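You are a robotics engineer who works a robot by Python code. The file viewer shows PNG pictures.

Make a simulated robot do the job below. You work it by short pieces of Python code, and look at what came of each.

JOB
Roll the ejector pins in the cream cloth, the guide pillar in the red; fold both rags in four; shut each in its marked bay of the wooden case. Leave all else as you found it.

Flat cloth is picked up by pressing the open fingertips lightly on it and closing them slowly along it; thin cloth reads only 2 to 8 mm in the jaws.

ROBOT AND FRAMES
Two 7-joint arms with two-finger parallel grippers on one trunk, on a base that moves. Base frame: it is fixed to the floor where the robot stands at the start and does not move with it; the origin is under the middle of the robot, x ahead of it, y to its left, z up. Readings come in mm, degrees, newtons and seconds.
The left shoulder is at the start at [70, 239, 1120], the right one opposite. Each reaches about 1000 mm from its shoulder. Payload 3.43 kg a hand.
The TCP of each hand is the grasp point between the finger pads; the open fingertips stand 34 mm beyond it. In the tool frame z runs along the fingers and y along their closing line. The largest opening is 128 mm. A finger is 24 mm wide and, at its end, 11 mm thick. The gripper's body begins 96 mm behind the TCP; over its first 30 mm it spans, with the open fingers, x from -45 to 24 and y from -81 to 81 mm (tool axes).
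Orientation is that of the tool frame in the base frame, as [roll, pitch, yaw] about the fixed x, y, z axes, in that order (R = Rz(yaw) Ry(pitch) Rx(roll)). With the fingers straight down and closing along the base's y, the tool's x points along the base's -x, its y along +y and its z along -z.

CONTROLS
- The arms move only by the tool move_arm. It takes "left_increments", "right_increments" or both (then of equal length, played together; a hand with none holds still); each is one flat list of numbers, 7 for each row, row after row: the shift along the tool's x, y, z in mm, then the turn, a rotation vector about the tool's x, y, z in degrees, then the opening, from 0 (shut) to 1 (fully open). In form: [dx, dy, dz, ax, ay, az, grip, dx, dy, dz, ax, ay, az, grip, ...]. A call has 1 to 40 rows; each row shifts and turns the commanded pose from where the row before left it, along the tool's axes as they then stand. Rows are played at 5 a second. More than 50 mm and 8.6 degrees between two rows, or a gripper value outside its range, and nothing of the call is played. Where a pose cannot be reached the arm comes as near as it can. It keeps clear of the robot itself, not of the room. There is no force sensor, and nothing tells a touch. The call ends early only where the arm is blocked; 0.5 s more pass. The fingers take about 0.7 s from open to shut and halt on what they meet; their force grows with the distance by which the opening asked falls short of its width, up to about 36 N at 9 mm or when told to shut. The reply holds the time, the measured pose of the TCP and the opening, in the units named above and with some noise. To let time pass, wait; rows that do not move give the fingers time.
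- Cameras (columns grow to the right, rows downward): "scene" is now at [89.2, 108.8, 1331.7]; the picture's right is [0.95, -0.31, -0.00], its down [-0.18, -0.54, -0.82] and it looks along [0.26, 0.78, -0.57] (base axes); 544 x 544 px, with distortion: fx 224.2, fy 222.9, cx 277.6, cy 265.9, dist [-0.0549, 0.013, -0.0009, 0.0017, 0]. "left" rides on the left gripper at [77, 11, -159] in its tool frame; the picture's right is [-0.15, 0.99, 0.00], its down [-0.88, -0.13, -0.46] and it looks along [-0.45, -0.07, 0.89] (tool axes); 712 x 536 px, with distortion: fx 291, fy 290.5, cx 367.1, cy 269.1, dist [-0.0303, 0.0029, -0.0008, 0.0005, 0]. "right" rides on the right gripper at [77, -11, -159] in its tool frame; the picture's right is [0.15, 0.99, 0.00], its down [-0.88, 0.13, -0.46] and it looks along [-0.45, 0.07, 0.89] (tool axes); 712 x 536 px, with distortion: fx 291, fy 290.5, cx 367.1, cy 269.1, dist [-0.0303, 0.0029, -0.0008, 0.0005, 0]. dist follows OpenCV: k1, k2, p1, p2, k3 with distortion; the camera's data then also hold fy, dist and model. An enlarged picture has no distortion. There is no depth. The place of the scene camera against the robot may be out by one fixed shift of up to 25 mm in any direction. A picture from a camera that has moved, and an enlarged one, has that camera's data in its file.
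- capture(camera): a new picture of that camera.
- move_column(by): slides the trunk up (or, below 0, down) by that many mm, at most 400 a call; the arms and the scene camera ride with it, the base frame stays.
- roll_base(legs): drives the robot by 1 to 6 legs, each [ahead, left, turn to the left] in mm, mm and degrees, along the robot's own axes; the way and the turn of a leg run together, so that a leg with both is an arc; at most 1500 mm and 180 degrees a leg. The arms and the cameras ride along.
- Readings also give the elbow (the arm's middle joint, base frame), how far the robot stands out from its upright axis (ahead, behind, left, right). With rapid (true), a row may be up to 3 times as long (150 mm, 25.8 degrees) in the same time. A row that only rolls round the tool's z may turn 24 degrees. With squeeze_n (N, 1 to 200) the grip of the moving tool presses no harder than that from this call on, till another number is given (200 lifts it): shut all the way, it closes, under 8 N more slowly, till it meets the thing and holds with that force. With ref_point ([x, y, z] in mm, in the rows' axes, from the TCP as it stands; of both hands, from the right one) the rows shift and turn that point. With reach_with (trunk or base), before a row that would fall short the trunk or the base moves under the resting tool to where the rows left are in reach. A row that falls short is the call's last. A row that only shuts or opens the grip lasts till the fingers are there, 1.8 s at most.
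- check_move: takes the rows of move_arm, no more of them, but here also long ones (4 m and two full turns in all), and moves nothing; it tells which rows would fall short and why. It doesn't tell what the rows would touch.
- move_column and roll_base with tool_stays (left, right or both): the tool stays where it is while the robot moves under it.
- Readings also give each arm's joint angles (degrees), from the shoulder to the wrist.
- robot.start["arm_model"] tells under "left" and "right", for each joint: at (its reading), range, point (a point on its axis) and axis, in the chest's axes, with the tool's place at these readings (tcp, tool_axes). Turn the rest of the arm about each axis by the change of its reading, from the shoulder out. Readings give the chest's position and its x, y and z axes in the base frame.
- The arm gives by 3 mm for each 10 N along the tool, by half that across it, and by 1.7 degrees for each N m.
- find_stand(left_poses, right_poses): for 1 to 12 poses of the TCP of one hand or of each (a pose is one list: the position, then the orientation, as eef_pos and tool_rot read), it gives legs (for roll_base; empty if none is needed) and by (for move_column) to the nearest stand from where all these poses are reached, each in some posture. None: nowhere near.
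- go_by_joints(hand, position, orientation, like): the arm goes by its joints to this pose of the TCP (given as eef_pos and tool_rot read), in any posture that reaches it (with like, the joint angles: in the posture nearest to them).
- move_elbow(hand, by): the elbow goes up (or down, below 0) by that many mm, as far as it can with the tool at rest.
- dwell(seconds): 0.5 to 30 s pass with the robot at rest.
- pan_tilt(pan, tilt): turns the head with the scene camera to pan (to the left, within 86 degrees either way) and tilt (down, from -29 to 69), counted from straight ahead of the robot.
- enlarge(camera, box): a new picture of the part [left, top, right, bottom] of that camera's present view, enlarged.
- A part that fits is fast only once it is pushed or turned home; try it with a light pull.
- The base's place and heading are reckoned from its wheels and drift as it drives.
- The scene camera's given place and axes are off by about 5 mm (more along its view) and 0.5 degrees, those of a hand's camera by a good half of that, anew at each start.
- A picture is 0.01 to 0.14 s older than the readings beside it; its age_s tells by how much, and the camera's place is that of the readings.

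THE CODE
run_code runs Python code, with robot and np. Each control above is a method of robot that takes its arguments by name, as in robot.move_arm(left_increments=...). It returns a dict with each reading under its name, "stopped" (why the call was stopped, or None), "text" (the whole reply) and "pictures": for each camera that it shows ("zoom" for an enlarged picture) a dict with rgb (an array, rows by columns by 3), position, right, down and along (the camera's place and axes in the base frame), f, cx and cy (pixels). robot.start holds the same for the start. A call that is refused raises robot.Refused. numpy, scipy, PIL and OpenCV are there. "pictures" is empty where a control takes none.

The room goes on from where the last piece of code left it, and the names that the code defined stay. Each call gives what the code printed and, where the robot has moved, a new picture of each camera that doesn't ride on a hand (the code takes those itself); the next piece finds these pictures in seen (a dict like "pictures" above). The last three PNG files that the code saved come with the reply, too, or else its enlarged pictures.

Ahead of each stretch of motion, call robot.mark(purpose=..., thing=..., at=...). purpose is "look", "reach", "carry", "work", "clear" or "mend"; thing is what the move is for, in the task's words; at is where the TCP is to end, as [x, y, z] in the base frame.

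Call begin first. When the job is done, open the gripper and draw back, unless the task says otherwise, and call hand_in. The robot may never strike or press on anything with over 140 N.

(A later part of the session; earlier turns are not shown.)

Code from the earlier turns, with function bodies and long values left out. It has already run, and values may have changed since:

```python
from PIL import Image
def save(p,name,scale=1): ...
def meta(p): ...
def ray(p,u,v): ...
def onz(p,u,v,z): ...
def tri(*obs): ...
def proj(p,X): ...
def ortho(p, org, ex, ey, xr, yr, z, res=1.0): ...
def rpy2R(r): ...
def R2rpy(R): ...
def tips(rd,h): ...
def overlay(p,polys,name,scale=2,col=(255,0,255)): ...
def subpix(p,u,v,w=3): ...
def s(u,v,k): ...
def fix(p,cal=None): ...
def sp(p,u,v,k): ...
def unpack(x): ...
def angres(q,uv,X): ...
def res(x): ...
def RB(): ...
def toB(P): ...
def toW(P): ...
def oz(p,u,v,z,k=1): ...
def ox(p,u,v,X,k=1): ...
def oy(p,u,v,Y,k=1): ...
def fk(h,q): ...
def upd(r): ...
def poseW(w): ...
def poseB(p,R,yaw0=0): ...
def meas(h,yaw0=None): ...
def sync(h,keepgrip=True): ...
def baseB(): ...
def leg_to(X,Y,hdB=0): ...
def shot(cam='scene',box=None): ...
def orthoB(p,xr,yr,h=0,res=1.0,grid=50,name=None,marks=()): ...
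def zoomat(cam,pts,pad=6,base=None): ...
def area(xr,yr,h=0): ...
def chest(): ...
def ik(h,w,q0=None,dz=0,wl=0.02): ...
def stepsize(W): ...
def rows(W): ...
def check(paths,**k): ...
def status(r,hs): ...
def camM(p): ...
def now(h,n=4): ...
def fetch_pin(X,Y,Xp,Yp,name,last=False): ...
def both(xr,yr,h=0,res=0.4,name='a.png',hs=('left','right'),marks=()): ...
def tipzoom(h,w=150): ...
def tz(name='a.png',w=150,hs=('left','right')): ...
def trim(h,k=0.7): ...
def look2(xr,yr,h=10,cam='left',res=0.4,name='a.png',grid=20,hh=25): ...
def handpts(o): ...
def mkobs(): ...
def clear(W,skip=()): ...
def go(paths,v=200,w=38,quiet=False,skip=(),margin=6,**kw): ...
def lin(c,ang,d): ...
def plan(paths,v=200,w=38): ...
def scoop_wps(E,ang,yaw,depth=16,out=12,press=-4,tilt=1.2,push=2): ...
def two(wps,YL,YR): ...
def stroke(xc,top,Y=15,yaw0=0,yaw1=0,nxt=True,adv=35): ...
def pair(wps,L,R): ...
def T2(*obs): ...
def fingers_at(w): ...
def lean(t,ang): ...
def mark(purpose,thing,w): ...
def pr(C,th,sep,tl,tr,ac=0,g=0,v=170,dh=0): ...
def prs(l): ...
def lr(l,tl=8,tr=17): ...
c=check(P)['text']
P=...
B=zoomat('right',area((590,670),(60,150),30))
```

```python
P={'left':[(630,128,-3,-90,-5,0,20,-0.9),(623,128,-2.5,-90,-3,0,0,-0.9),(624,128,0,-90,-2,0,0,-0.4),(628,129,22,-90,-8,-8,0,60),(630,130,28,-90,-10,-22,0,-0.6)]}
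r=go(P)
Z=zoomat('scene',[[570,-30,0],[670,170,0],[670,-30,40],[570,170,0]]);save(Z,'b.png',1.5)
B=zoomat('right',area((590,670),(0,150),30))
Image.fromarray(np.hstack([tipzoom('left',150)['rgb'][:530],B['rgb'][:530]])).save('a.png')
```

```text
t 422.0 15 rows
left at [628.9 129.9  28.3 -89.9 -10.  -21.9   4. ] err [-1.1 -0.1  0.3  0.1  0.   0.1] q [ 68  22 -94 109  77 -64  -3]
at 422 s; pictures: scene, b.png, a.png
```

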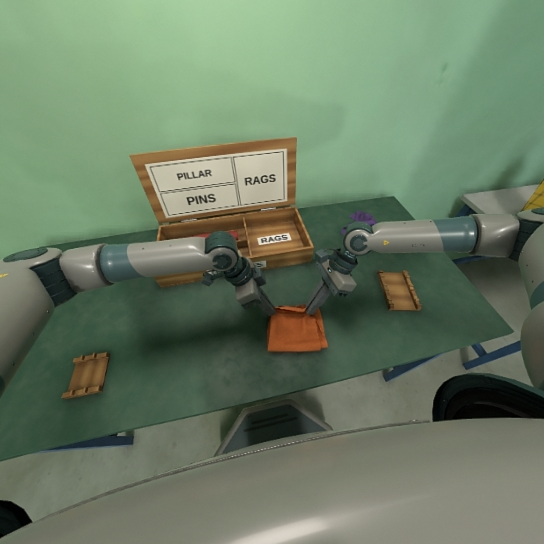

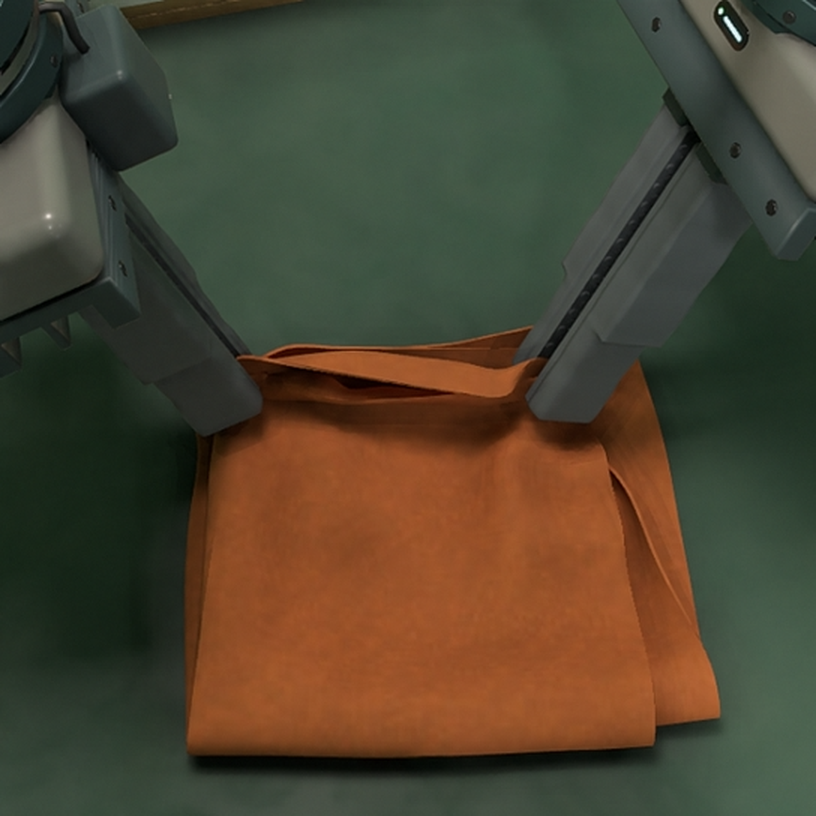

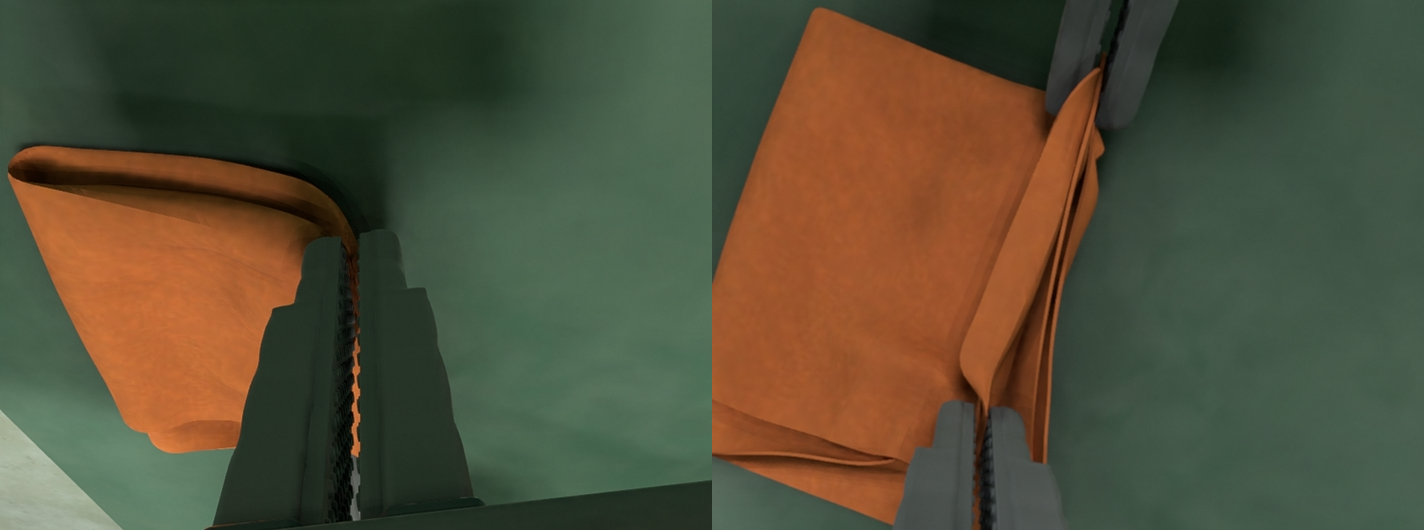

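```python
Lf=zoomat('left',area((590,660),(-30,100),30));Rr=zoomat('right',area((570,670),(-40,100),30));Z=zoomat('scene',area((570,670),(-40,100),30))
Image.fromarray(np.hstack([np.array(orthoB(p,(570,670),(-40,100),6,0.3,grid=10)) for p in (Lf,Rr,Z)])).save('c.png')
Image.fromarray(np.hstack([Lf['rgb'][:530],Rr['rgb'][:530]])).save('a.png');save(Z,'b.png',1.5)
```

```text
at 422 s; pictures: c.png, a.png, b.png
```

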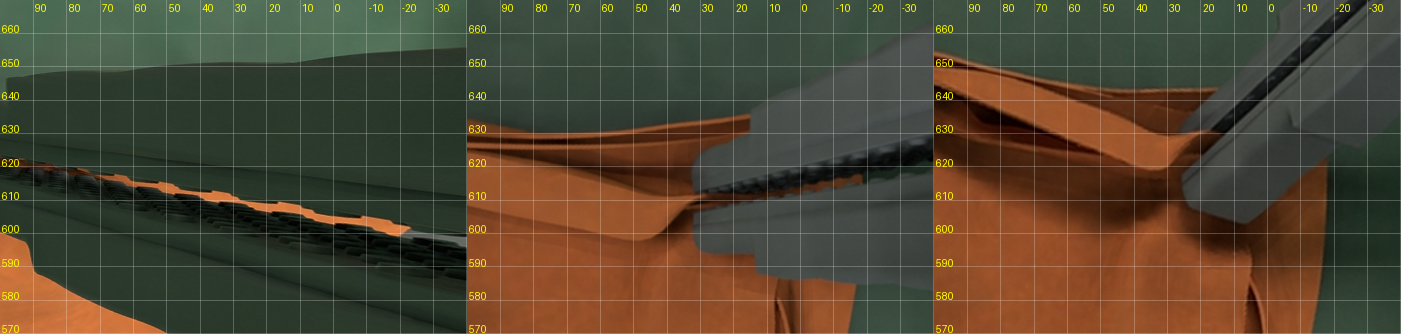

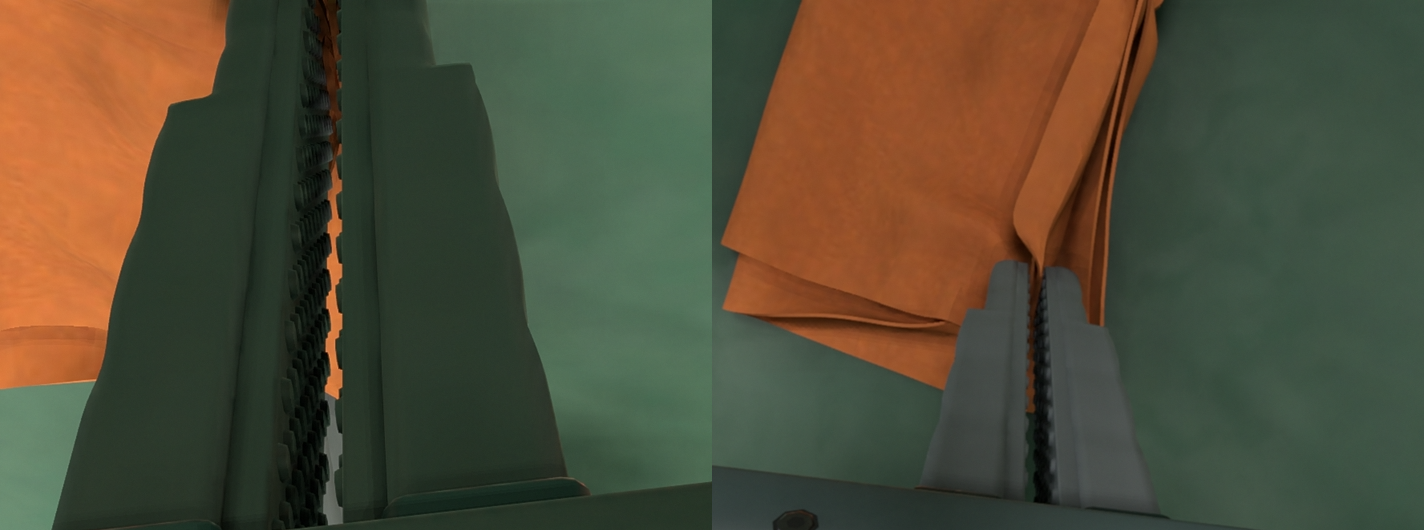

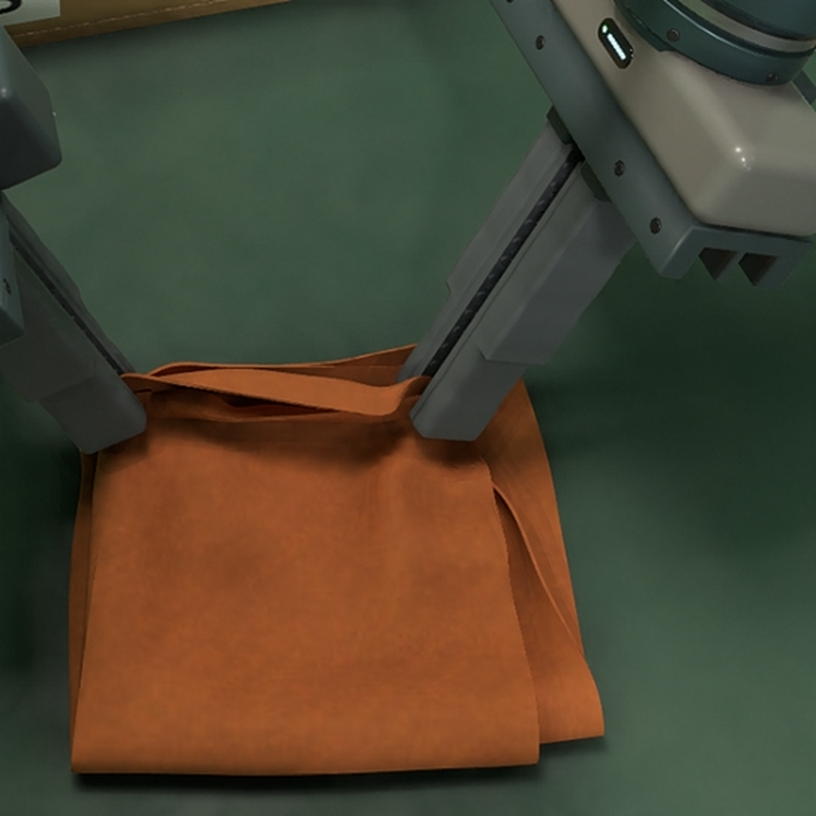

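```python
trim('right')
P={'right':[(614,19,24,-90,-10,20,24,-0.5),(622,21,26,-90,-7,10,52,-0.6),(623,22,2,-90,-5,4,52,50),(618,22,1,-90,-5,4,26,-0.8),(610,22,2,-90,-3,4,0,-0.8),(611,22,4,-90,-3,4,0,-0.4),(616,21,26,-90,-8,10,0,60)]}
c=check(P)['text'];print(c[:700])
if 'every row' in c:
    mark('reach','folded orange rag: all four layers, right corner',P['right'][4])
    r=go(P)
    Z=zoomat('scene',[[500,-30,0],[670,170,0],[670,-30,40],[500,170,0]]);save(Z,'b.png',1.5)
    Image.fromarray(np.hstack([tipzoom('left',150)['rgb'][:530],tipzoom('right',150)['rgb'][:530]])).save('a.png')
```

```text
19 rows: every row is in reach
every row is in reach
t 426.4 19 rows
right at [616.8  20.1  26.1 -90.   -8.3  10.    4.4] err [ 0.8 -0.9  0.1  0.  -0.3  0. ] q [  72   48  -99  122 -102   70  -16]
at 426 s; pictures: scene, b.png, a.png
```

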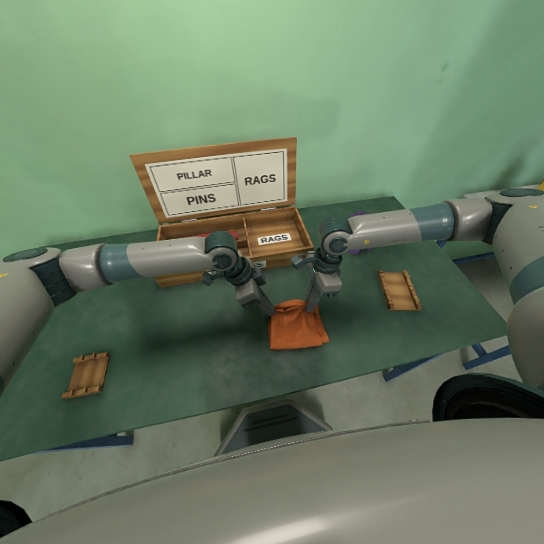

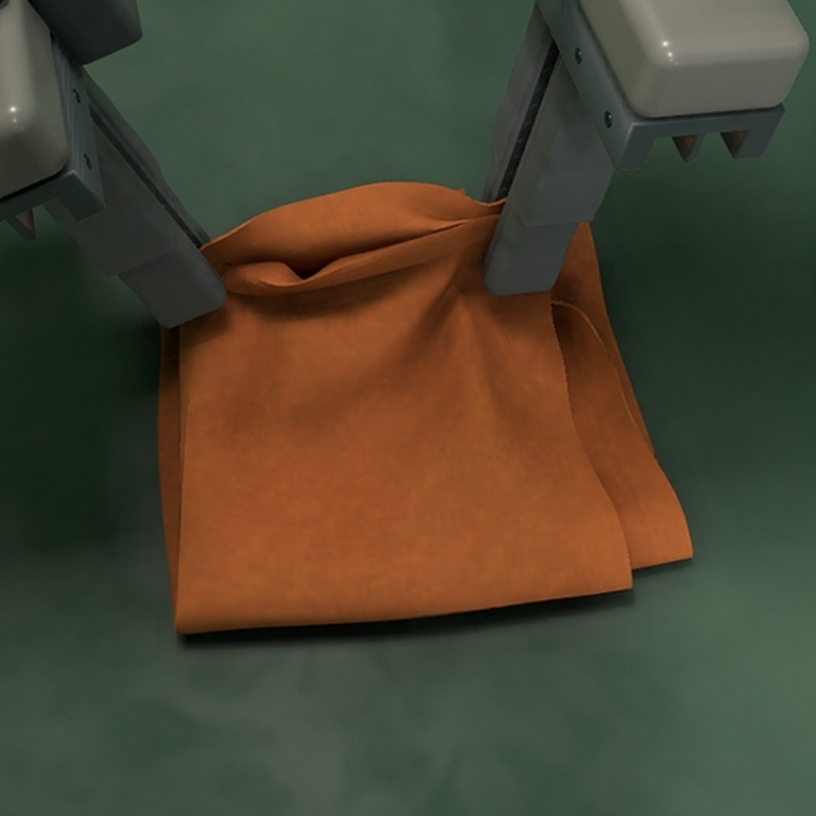

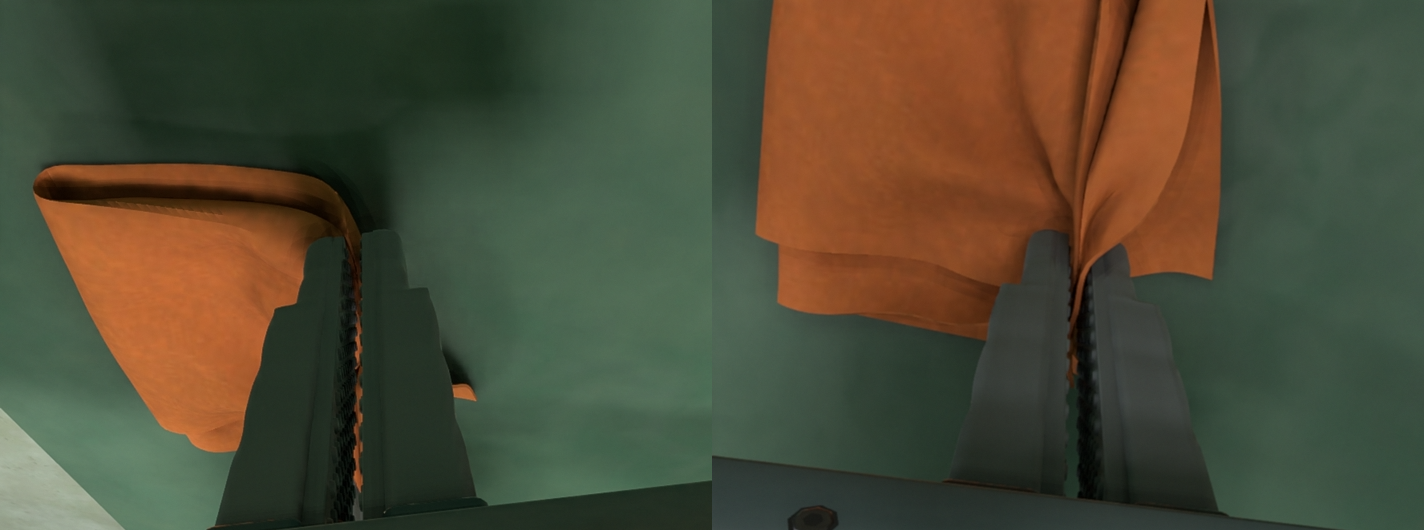

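```python
Rr=zoomat('right',area((570,680),(-40,110),30));Z=zoomat('scene',area((570,680),(-40,110),30))
Image.fromarray(np.hstack([np.array(orthoB(p,(560,680),(-40,130),2,0.27,grid=10)) for p in (Rr,Z)])).save('c.png')
```

```text
at 426 s; pictures: c.png
```

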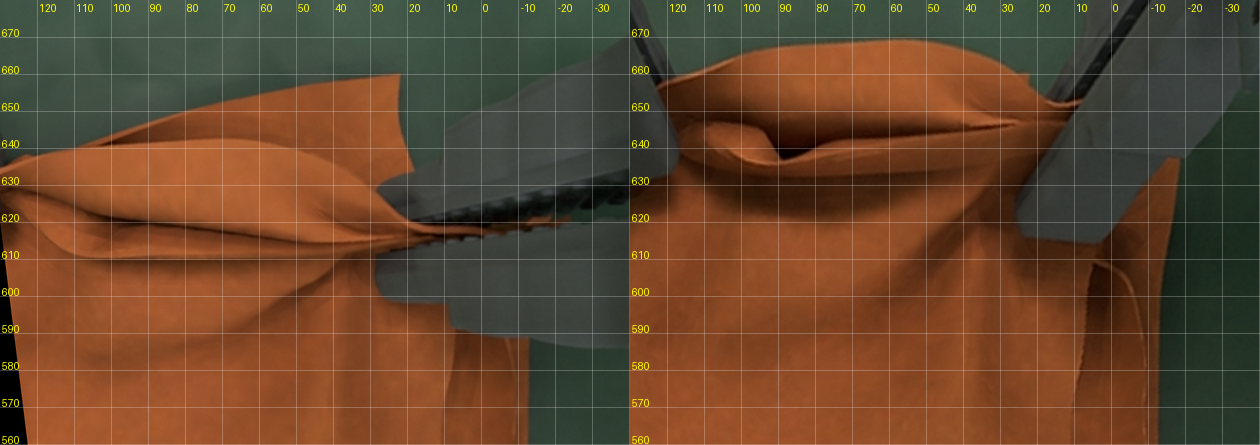

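```python
P={'right':[(634,21,11,-90,-10,5,0,70),(654,27,14,-90,-6,2,44,-0.7),(653,36,12,-90,-4.5,0,42,50),(652,36,-4,-90,-4.5,0,42,30)],
   'left':[(634,131,24,-90,-10,-23,0,70),(638,131,20,-90,-10,-25,0,-0.7),(638,131,19,-90,-10,-26,0,50),(638,131,18,-90,-10,-26,0,30)]}
c=check(P)['text'];print(c[:700])
if 'every row' in c:
    mark('mend','folded orange rag: all four layers, right corner',P['right'][-1])
    r=go(P)
    Z=zoomat('scene',[[500,-30,0],[670,170,0],[670,-30,40],[500,170,0]]);save(Z,'b.png',1.5)
    Image.fromarray(np.hstack([tipzoom('left',150)['rgb'][:530],tipzoom('right',130)['rgb'][:530]])).save('a.png')
```

```text
9 rows: every row is in reach
every row is in reach
t 429.4 9 rows
right at [652.9  37.    0.2 -89.9  -4.2   0.1  42. ] err [0.9 1.  4.2 0.1 0.3 0.1] q [  73   38 -102  116 -109   77   -9]
left at [638.7 131.   17.5 -89.8  -9.9 -26.    4. ] err [ 0.7 -0.  -0.5  0.2  0.1  0. ] q [ 65  24 -93 108  77 -60  -8]
at 429 s; pictures: scene, b.png, a.png
```

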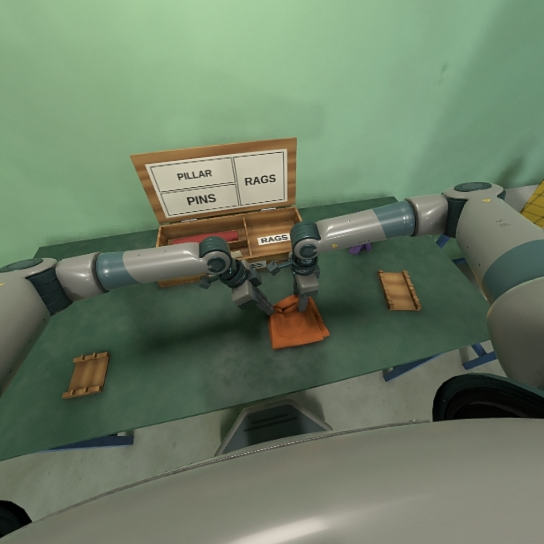

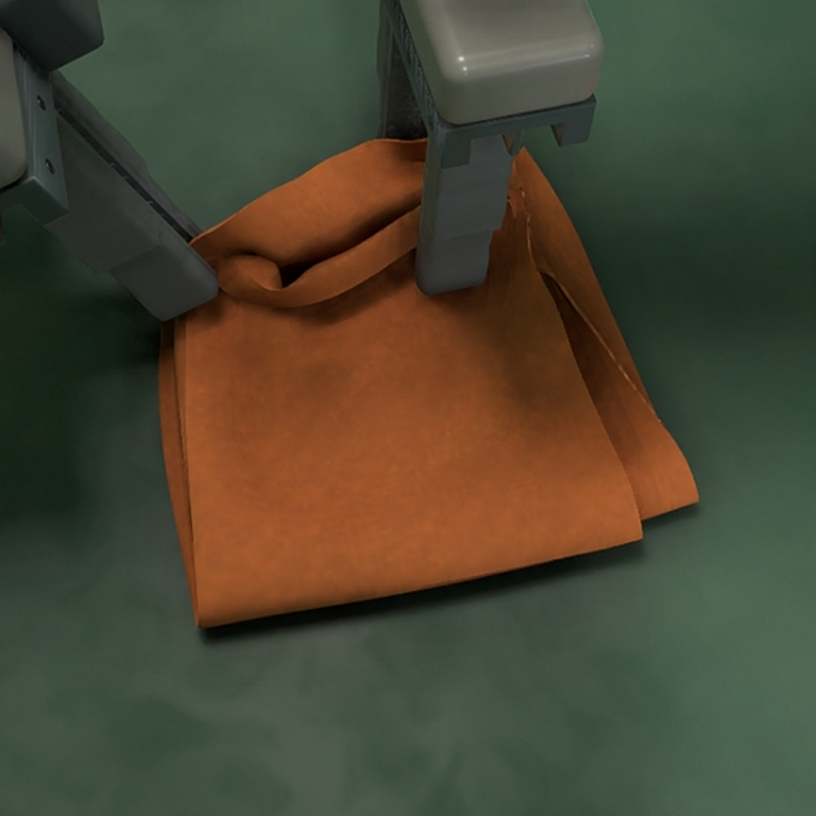

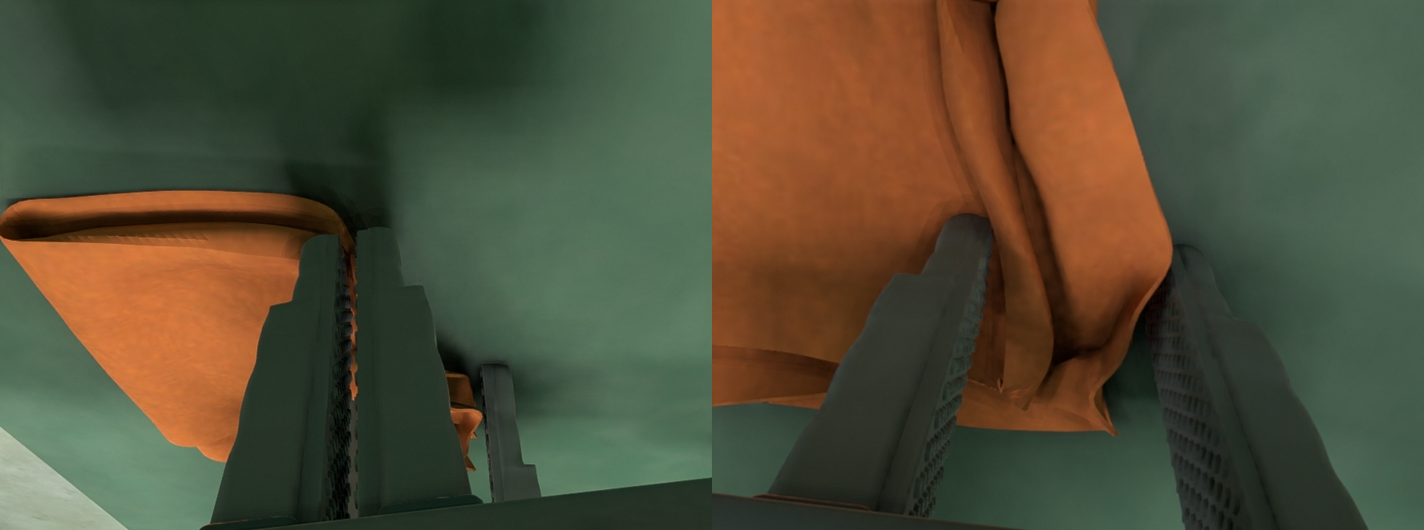

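```python
P={'right':[(644,36,-4,-90,-4.5,0,22,-0.9),(636,36,-3.5,-90,-3,0,0,-0.9),(636,36,-1,-90,-2,0,0,-0.4),(634,33,25,-90,-5,8,0,70),(625,31,60,-90,-5,15,0,90)],
   'left':[(638,131,18,-90,-10,-26,0,-0.9),(638,131,18,-90,-10,-26,0,-0.9),(638,131,18,-90,-10,-26,0,-0.4),(635,131,30,-90,-7,-20,0,70),(625,131,63,-90,-5,-12,0,90)]}
r=go(P)
Z=zoomat('scene',[[500,-30,0],[670,170,0],[670,-30,70],[500,170,0]]);save(Z,'b.png',1.5)
Image.fromarray(np.hstack([tipzoom('left',170)['rgb'][:530],tipzoom('right',170)['rgb'][:530]])).save('a.png')
```

```text
t 433.0 14 rows
right at [625.3  32.   60.1 -89.8  -5.2  15.1   5.4] err [ 0.3  1.   0.1  0.2 -0.2  0.1] q [  73   51  -96  126 -101   68  -16]
left at [628.5 129.5  62.7 -90.1  -4.9 -12.    4. ] err [ 3.5 -1.5 -0.3 -0.1  0.1 -0. ] q [ 74  16 -95 113  75 -75   8]
at 433 s; pictures: scene, b.png, a.png
```

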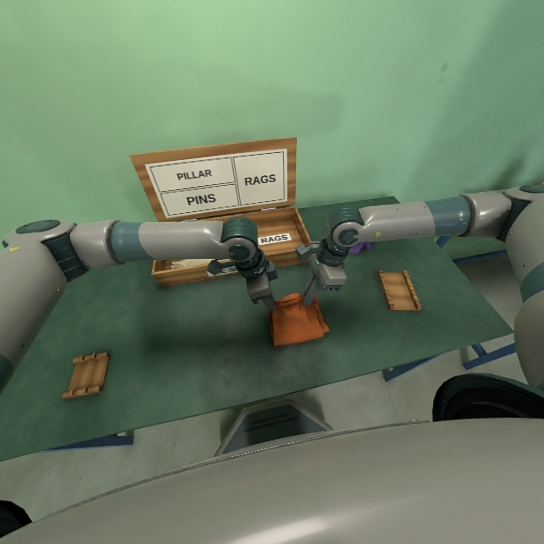

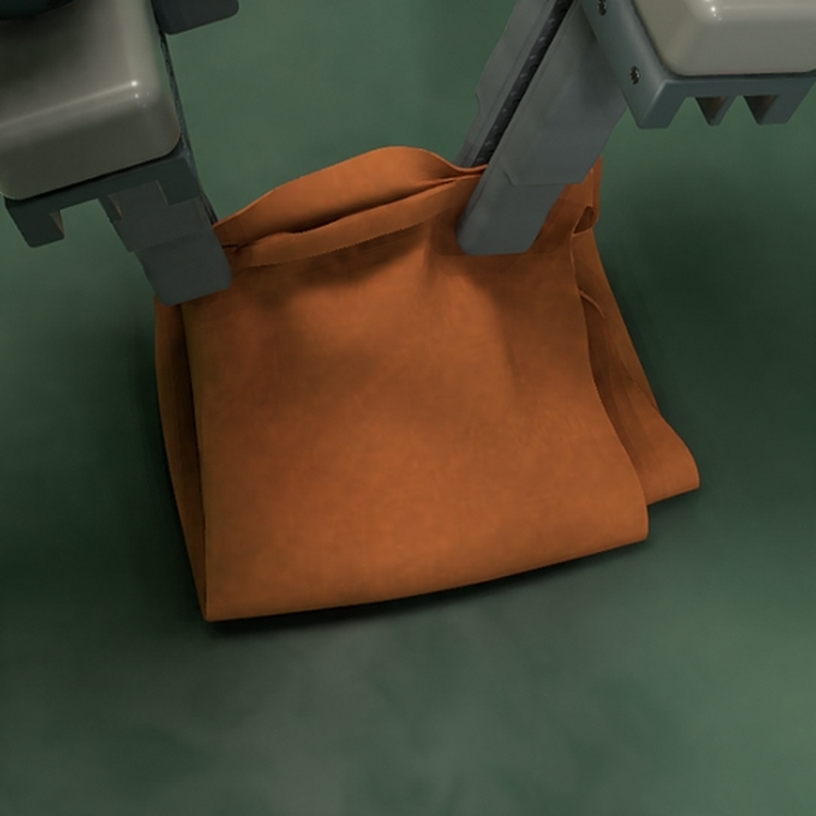

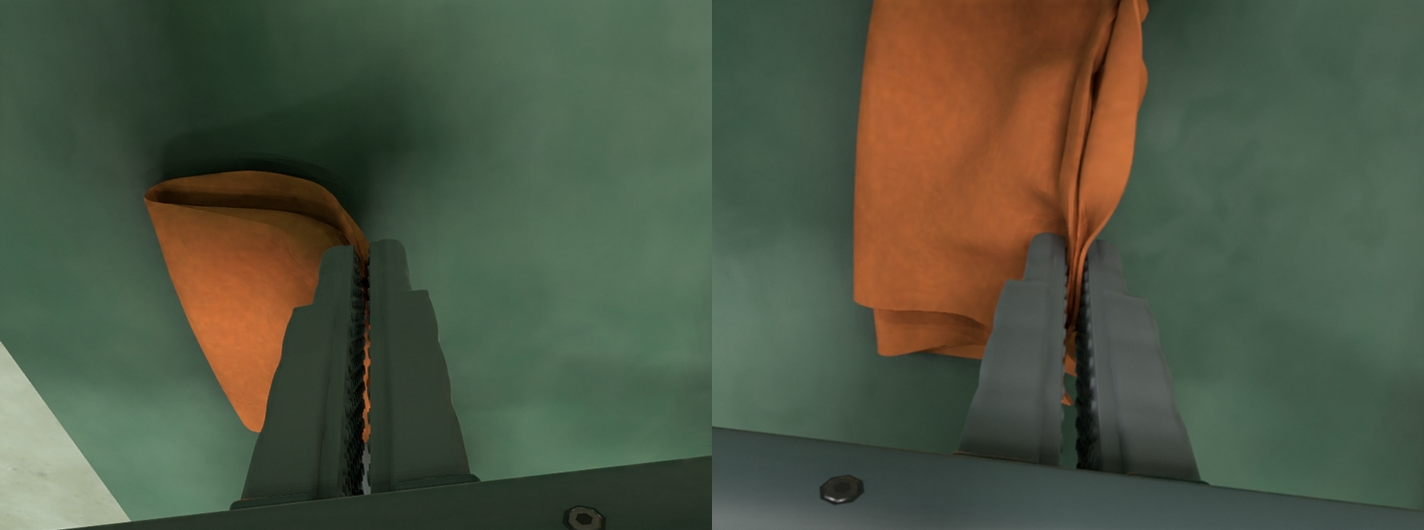

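```python
wp=[(660,140,-5,170),(750,212,0,200),(830,212,0,160),(848,150,-4,120),(862,122,-8,90),(905,100,-9,110),(942,68,-5,110),(962,38,0,90),(967,21,2,60)]
P={'left':[(w[0],125,w[1]+2,-90,w[2],-10,0,w[3]) for w in wp],'right':[(w[0],25,w[1],-90,w[2],16,0,w[3]) for w in wp]}
c=check(P)['text'];print(c[:700]);print({h:{k:round(float(d)) for k,d in clear(W).items() if d<40} for h,W in plan(P).items()})
```

```text
21 rows: every row is in reach
every row is in reach
{'left': {'div': 14, 'ldiv': 26, 'floor': 13, 'lid0': 28, 'lid1': 5, 'lid2': 13, 'lid3': 20, 'lid4': 28}, 'right': {'rwall': 40, 'floor': 9, 'lid0': 14, 'lid1': 5, 'lid2': 13, 'lid3': 20, 'lid4': 31}}
at 433 s; pictures: scene
```

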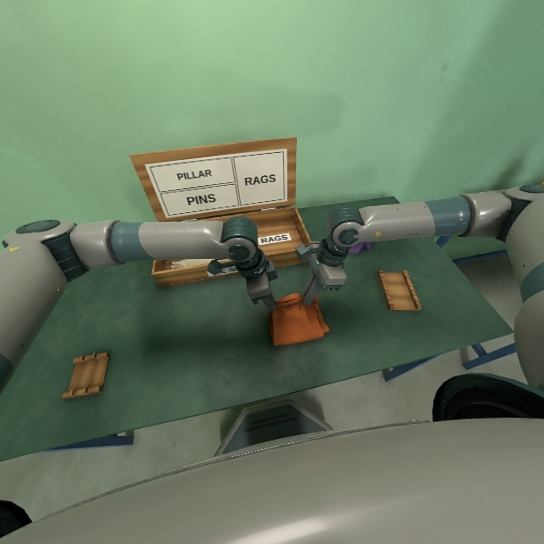

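```python
wp=[(660,140,-5,170),(750,212,0,200),(828,212,0,160),(843,150,-4,120),(856,122,-7,90),(898,100,-6,110),(935,68,0,110),(954,40,5,90),(960,23,7,60)]
P={'left':[(w[0],124,w[1]+1,-90,w[2],-10,0,w[3]) for w in wp],'right':[(w[0],24,w[1],-90,w[2],16,0,w[3]) for w in wp]}
c=check(P)['text'];print(c[:700]);print({h:{k:round(float(d)) for k,d in clear(W).items() if d<40} for h,W in plan(P).items()})
if 'every row' in c:
    mark('carry','folded orange rag into the RAGS bay',P['right'][-1])
    r=go(P)
    Z=zoomat('scene',area((820,1040),(-50,170),80));save(Z,'b.png',1.5)
    A=zoomat('left',area((815,1040),(-50,165),30));B=zoomat('right',area((815,1040),(-50,165),30))
    Image.fromarray(np.hstack([A['rgb'][:530],B['rgb'][:530]])).save('a.png')
```

```text
20 rows: every row is in reach
every row is in reach
{'left': {'div': 15, 'ldiv': 22, 'floor': 13, 'lid0': 39, 'lid1': 24, 'lid2': 32}, 'right': {'rwall': 39, 'floor': 11, 'lid0': 28, 'lid1': 24, 'lid2': 32}}
t 437.6 20 rows
left at [962.2 123.3  25.3 -90.2   6.6  -9.8   3.8] err [ 2.2 -0.7  1.3 -0.2 -0.4  0.2] q [ 75  -3 -91  41  83 -67 -45]
right at [960.9  25.3  22.2 -90.    6.6  16.    5.3] err [ 0.9  1.3 -0.8  0.  -0.4  0. ] q [ 74  27 -91  62 -88  62 -59]
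at 438 s; pictures: scene, b.png, a.png
```

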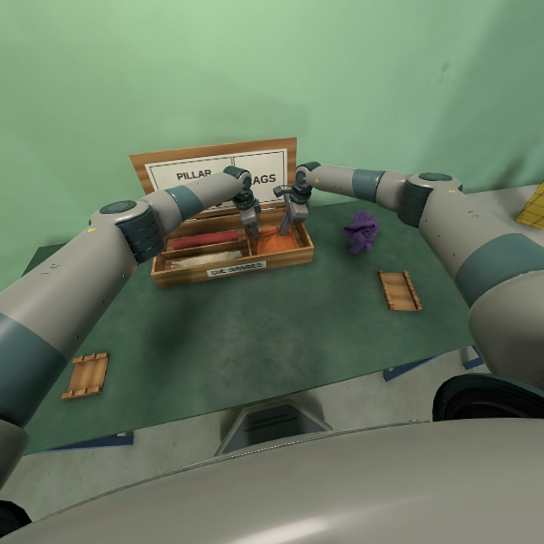

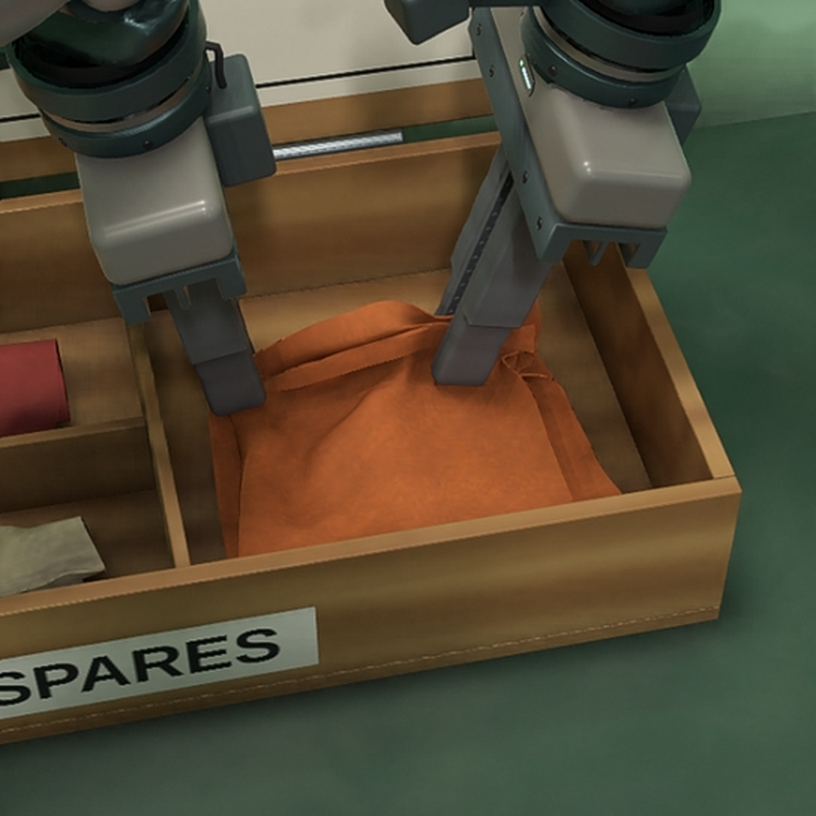

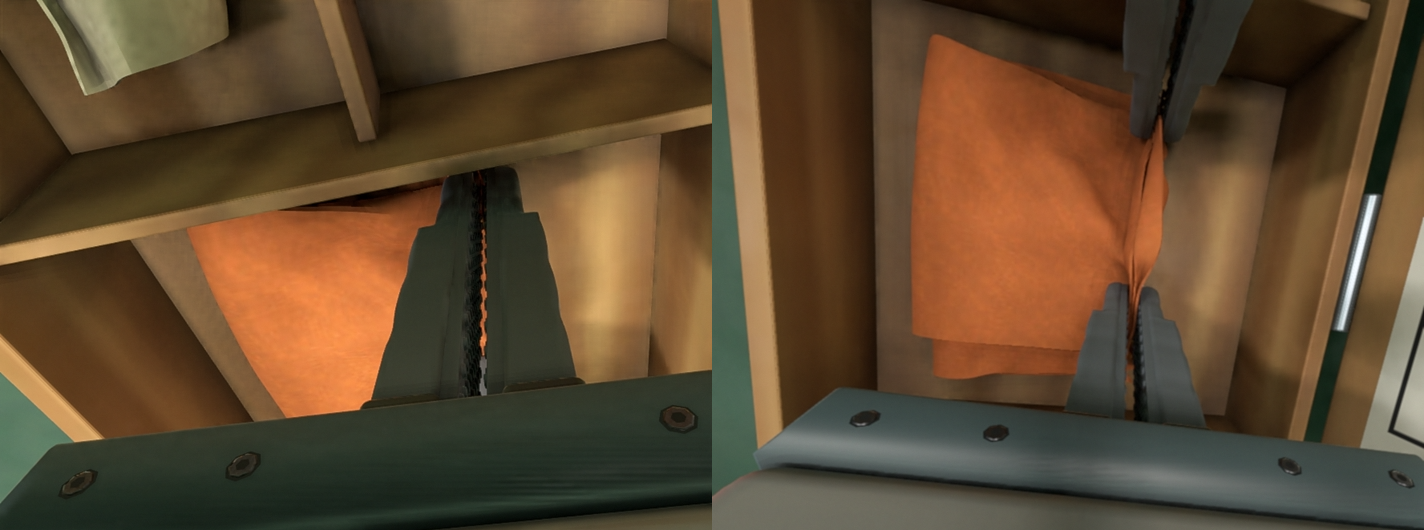

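```python
Z=zoomat('scene',area((780,1040),(-400,-180),50));save(Z,'b.png',2)
orthoB(Z,(760,1080),(-440,-160),15,0.35,grid=20,name='a.png')
```

```text
at 438 s; pictures: b.png, a.png
```

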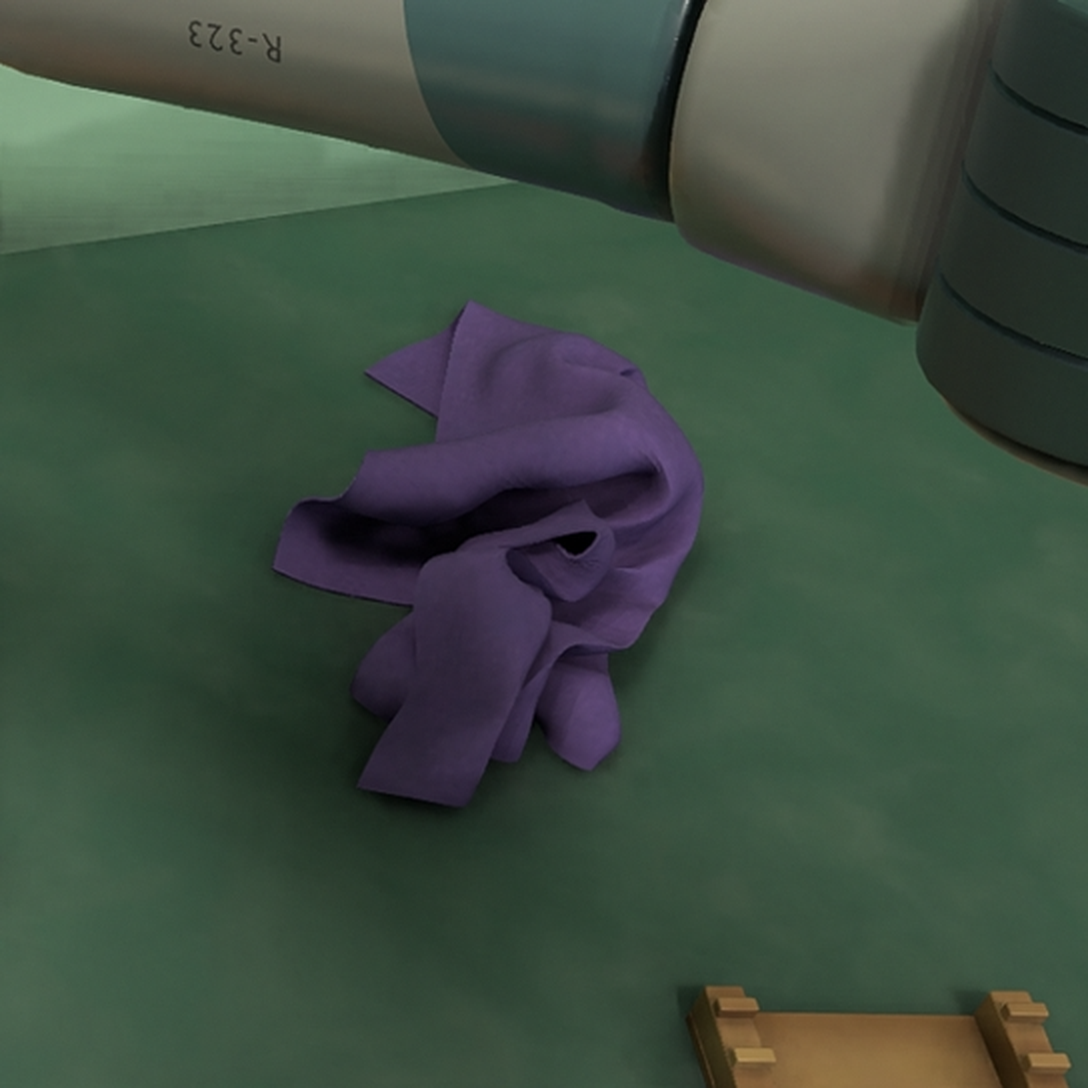

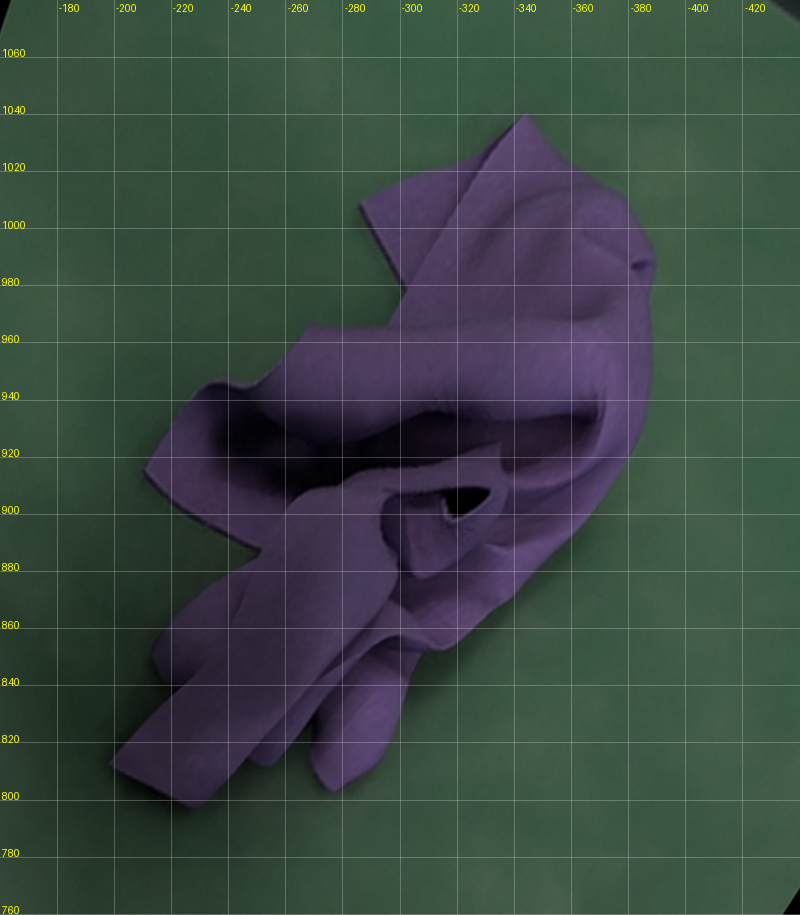

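```python
trim('left');trim('right')
wp=[(978,25,10,42,-0.7),(980,24,14,42,-0.2),(993,22.5,17,22,-0.7),(988,60,15,30,100)]
P={'left':[(w[0],124,w[1],-90,w[2],-10,w[3],w[4]) for w in wp]+[(940,150,150,-90,10,-8,34,200),(820,250,200,-90,4,-4,34,220),(720,330,210,-90,0,0,34,220)],
   'right':[(w[0],24,w[1]+1.5,-90,w[2],16,w[3],w[4]) for w in wp]+[(945,10,145,-80,10,10,34,200),(860,-120,150,-35,4,3,40,220),(815,-200,110,5,0,0,44,220)]}
c=check(P)['text'];print(c[:700]);print({h:{k:round(float(d)) for k,d in clear(W).items() if d<40} for h,W in plan(P).items()})
```

```text
26 rows: every row is in reach
every row is in reach
{'left': {'back': 25, 'div': 14, 'ldiv': 21, 'floor': 6, 'lid0': 30, 'lid1': 13, 'lid2': 21, 'lid3': 30}, 'right': {'back': 25, 'rwall': 30, 'floor': 6, 'lid0': 27, 'lid1': 13, 'lid2': 21, 'lid3': 30}}
at 438 s; pictures: scene
```

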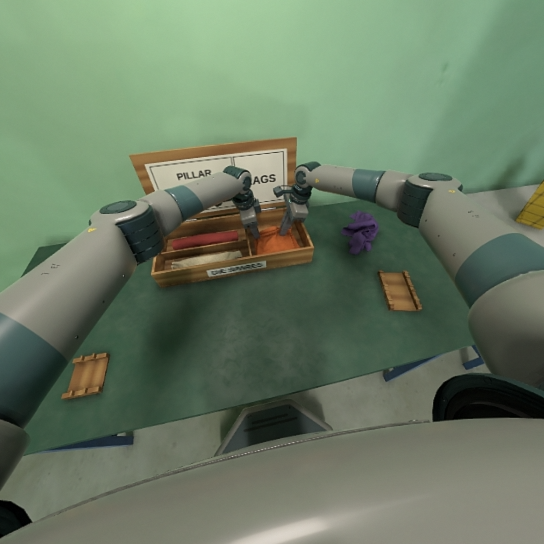

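```python
mark('clear','folded orange rag',P['right'][4])
r=go({h:P[h][:5] for h in P},skip=('floor',))
Prest={h:P[h][5:] for h in P}
A=zoomat('left',area((815,1040),(-50,165),30));B=zoomat('right',area((815,1040),(-50,165),30));Z=zoomat('scene',area((820,1040),(-50,170),80))
Image.fromarray(np.hstack([A['rgb'][:530],B['rgb'][:530]])).save('a.png');save(Z,'b.png',1.5)
Image.fromarray(np.hstack([np.array(orthoB(p,(810,1046),(-53,168),16,0.4,grid=20)) for p in (A,B)])).save('c.png')
```

```text
t 441.7 12 rows
left at [938.4 151.8 149.6 -90.    9.9  -7.8  33.8] err [-1.6  1.8 -0.4 -0.  -0.1  0.2] q [ 86   8 -92  67  82 -74 -30]
right at [945.3  10.3 144.2 -79.9   9.8   9.8  34.2] err [ 0.3  0.3 -0.8  0.1 -0.2 -0.2] q [ 86  33 -92  78 -93  70 -55]
at 442 s; pictures: scene, a.png, b.png, c.png
```

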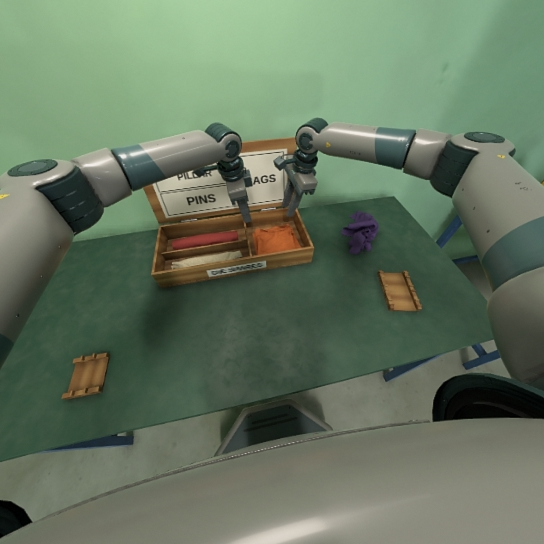

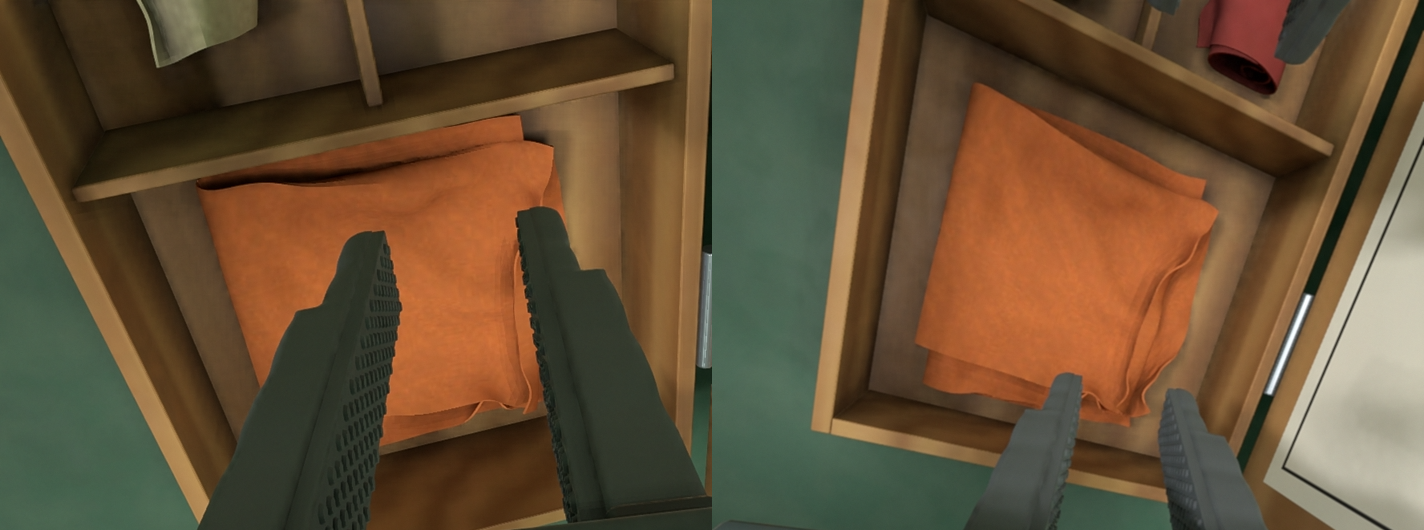

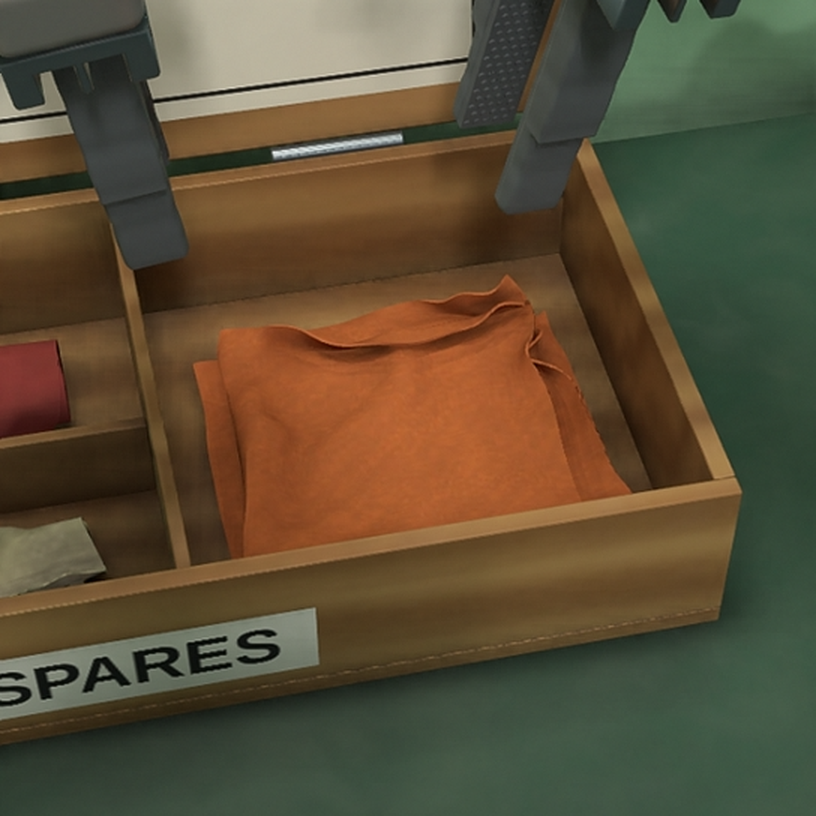

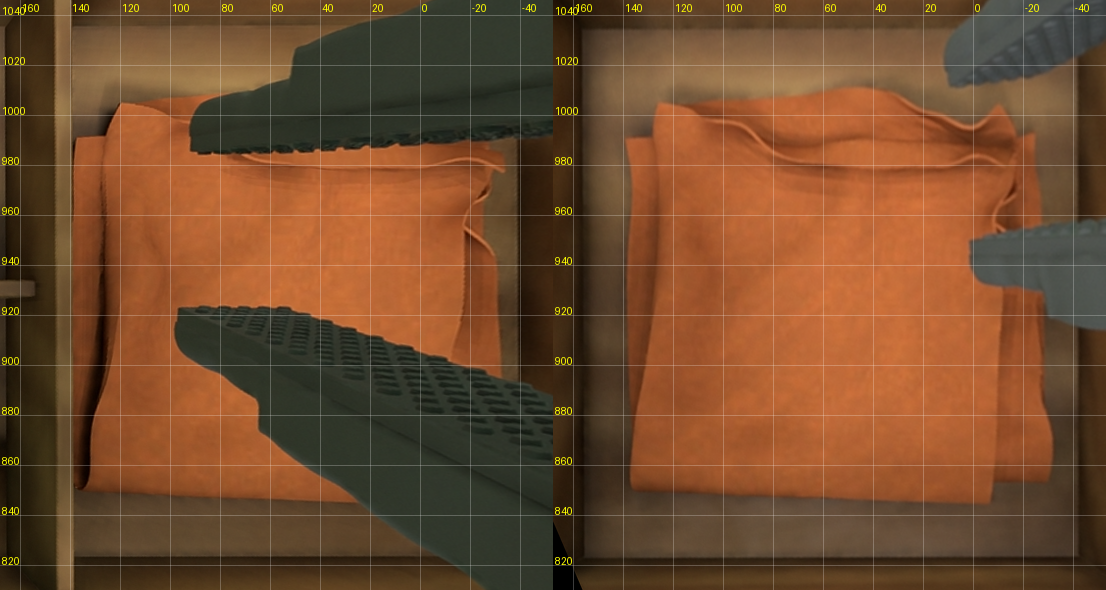

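```python
mark('reach','a corner of the purple rag',Prest['right'][-1])
r=go(Prest)
Rr=shot('right');B=zoomat('right',area((780,1040),(-400,-180),40));Z=zoomat('scene',area((780,1040),(-400,-180),50))
save(Rr,'r.png',1.6);save(Z,'b.png',1.6)
Image.fromarray(np.hstack([np.array(orthoB(p,(770,960),(-320,-170),10,0.25,grid=10)) for p in (Rr,Z)])).save('c.png')
```

```text
t 445.7 15 rows
left at [718.6 330.5 210.3 -89.9  -0.1   0.1  33.8] err [-1.4  0.5  0.3  0.1 -0.1  0.1] q [ 93  35 -93 116  92 -88  -9]
right at [ 813.5 -201.2  110.8    5.     0.1    0.    44. ] err [-1.5 -1.2  0.8  0.   0.1  0. ] q [  86   55  -99   92  -93   78 -148]
at 446 s; pictures: scene, r.png, b.png, c.png
```

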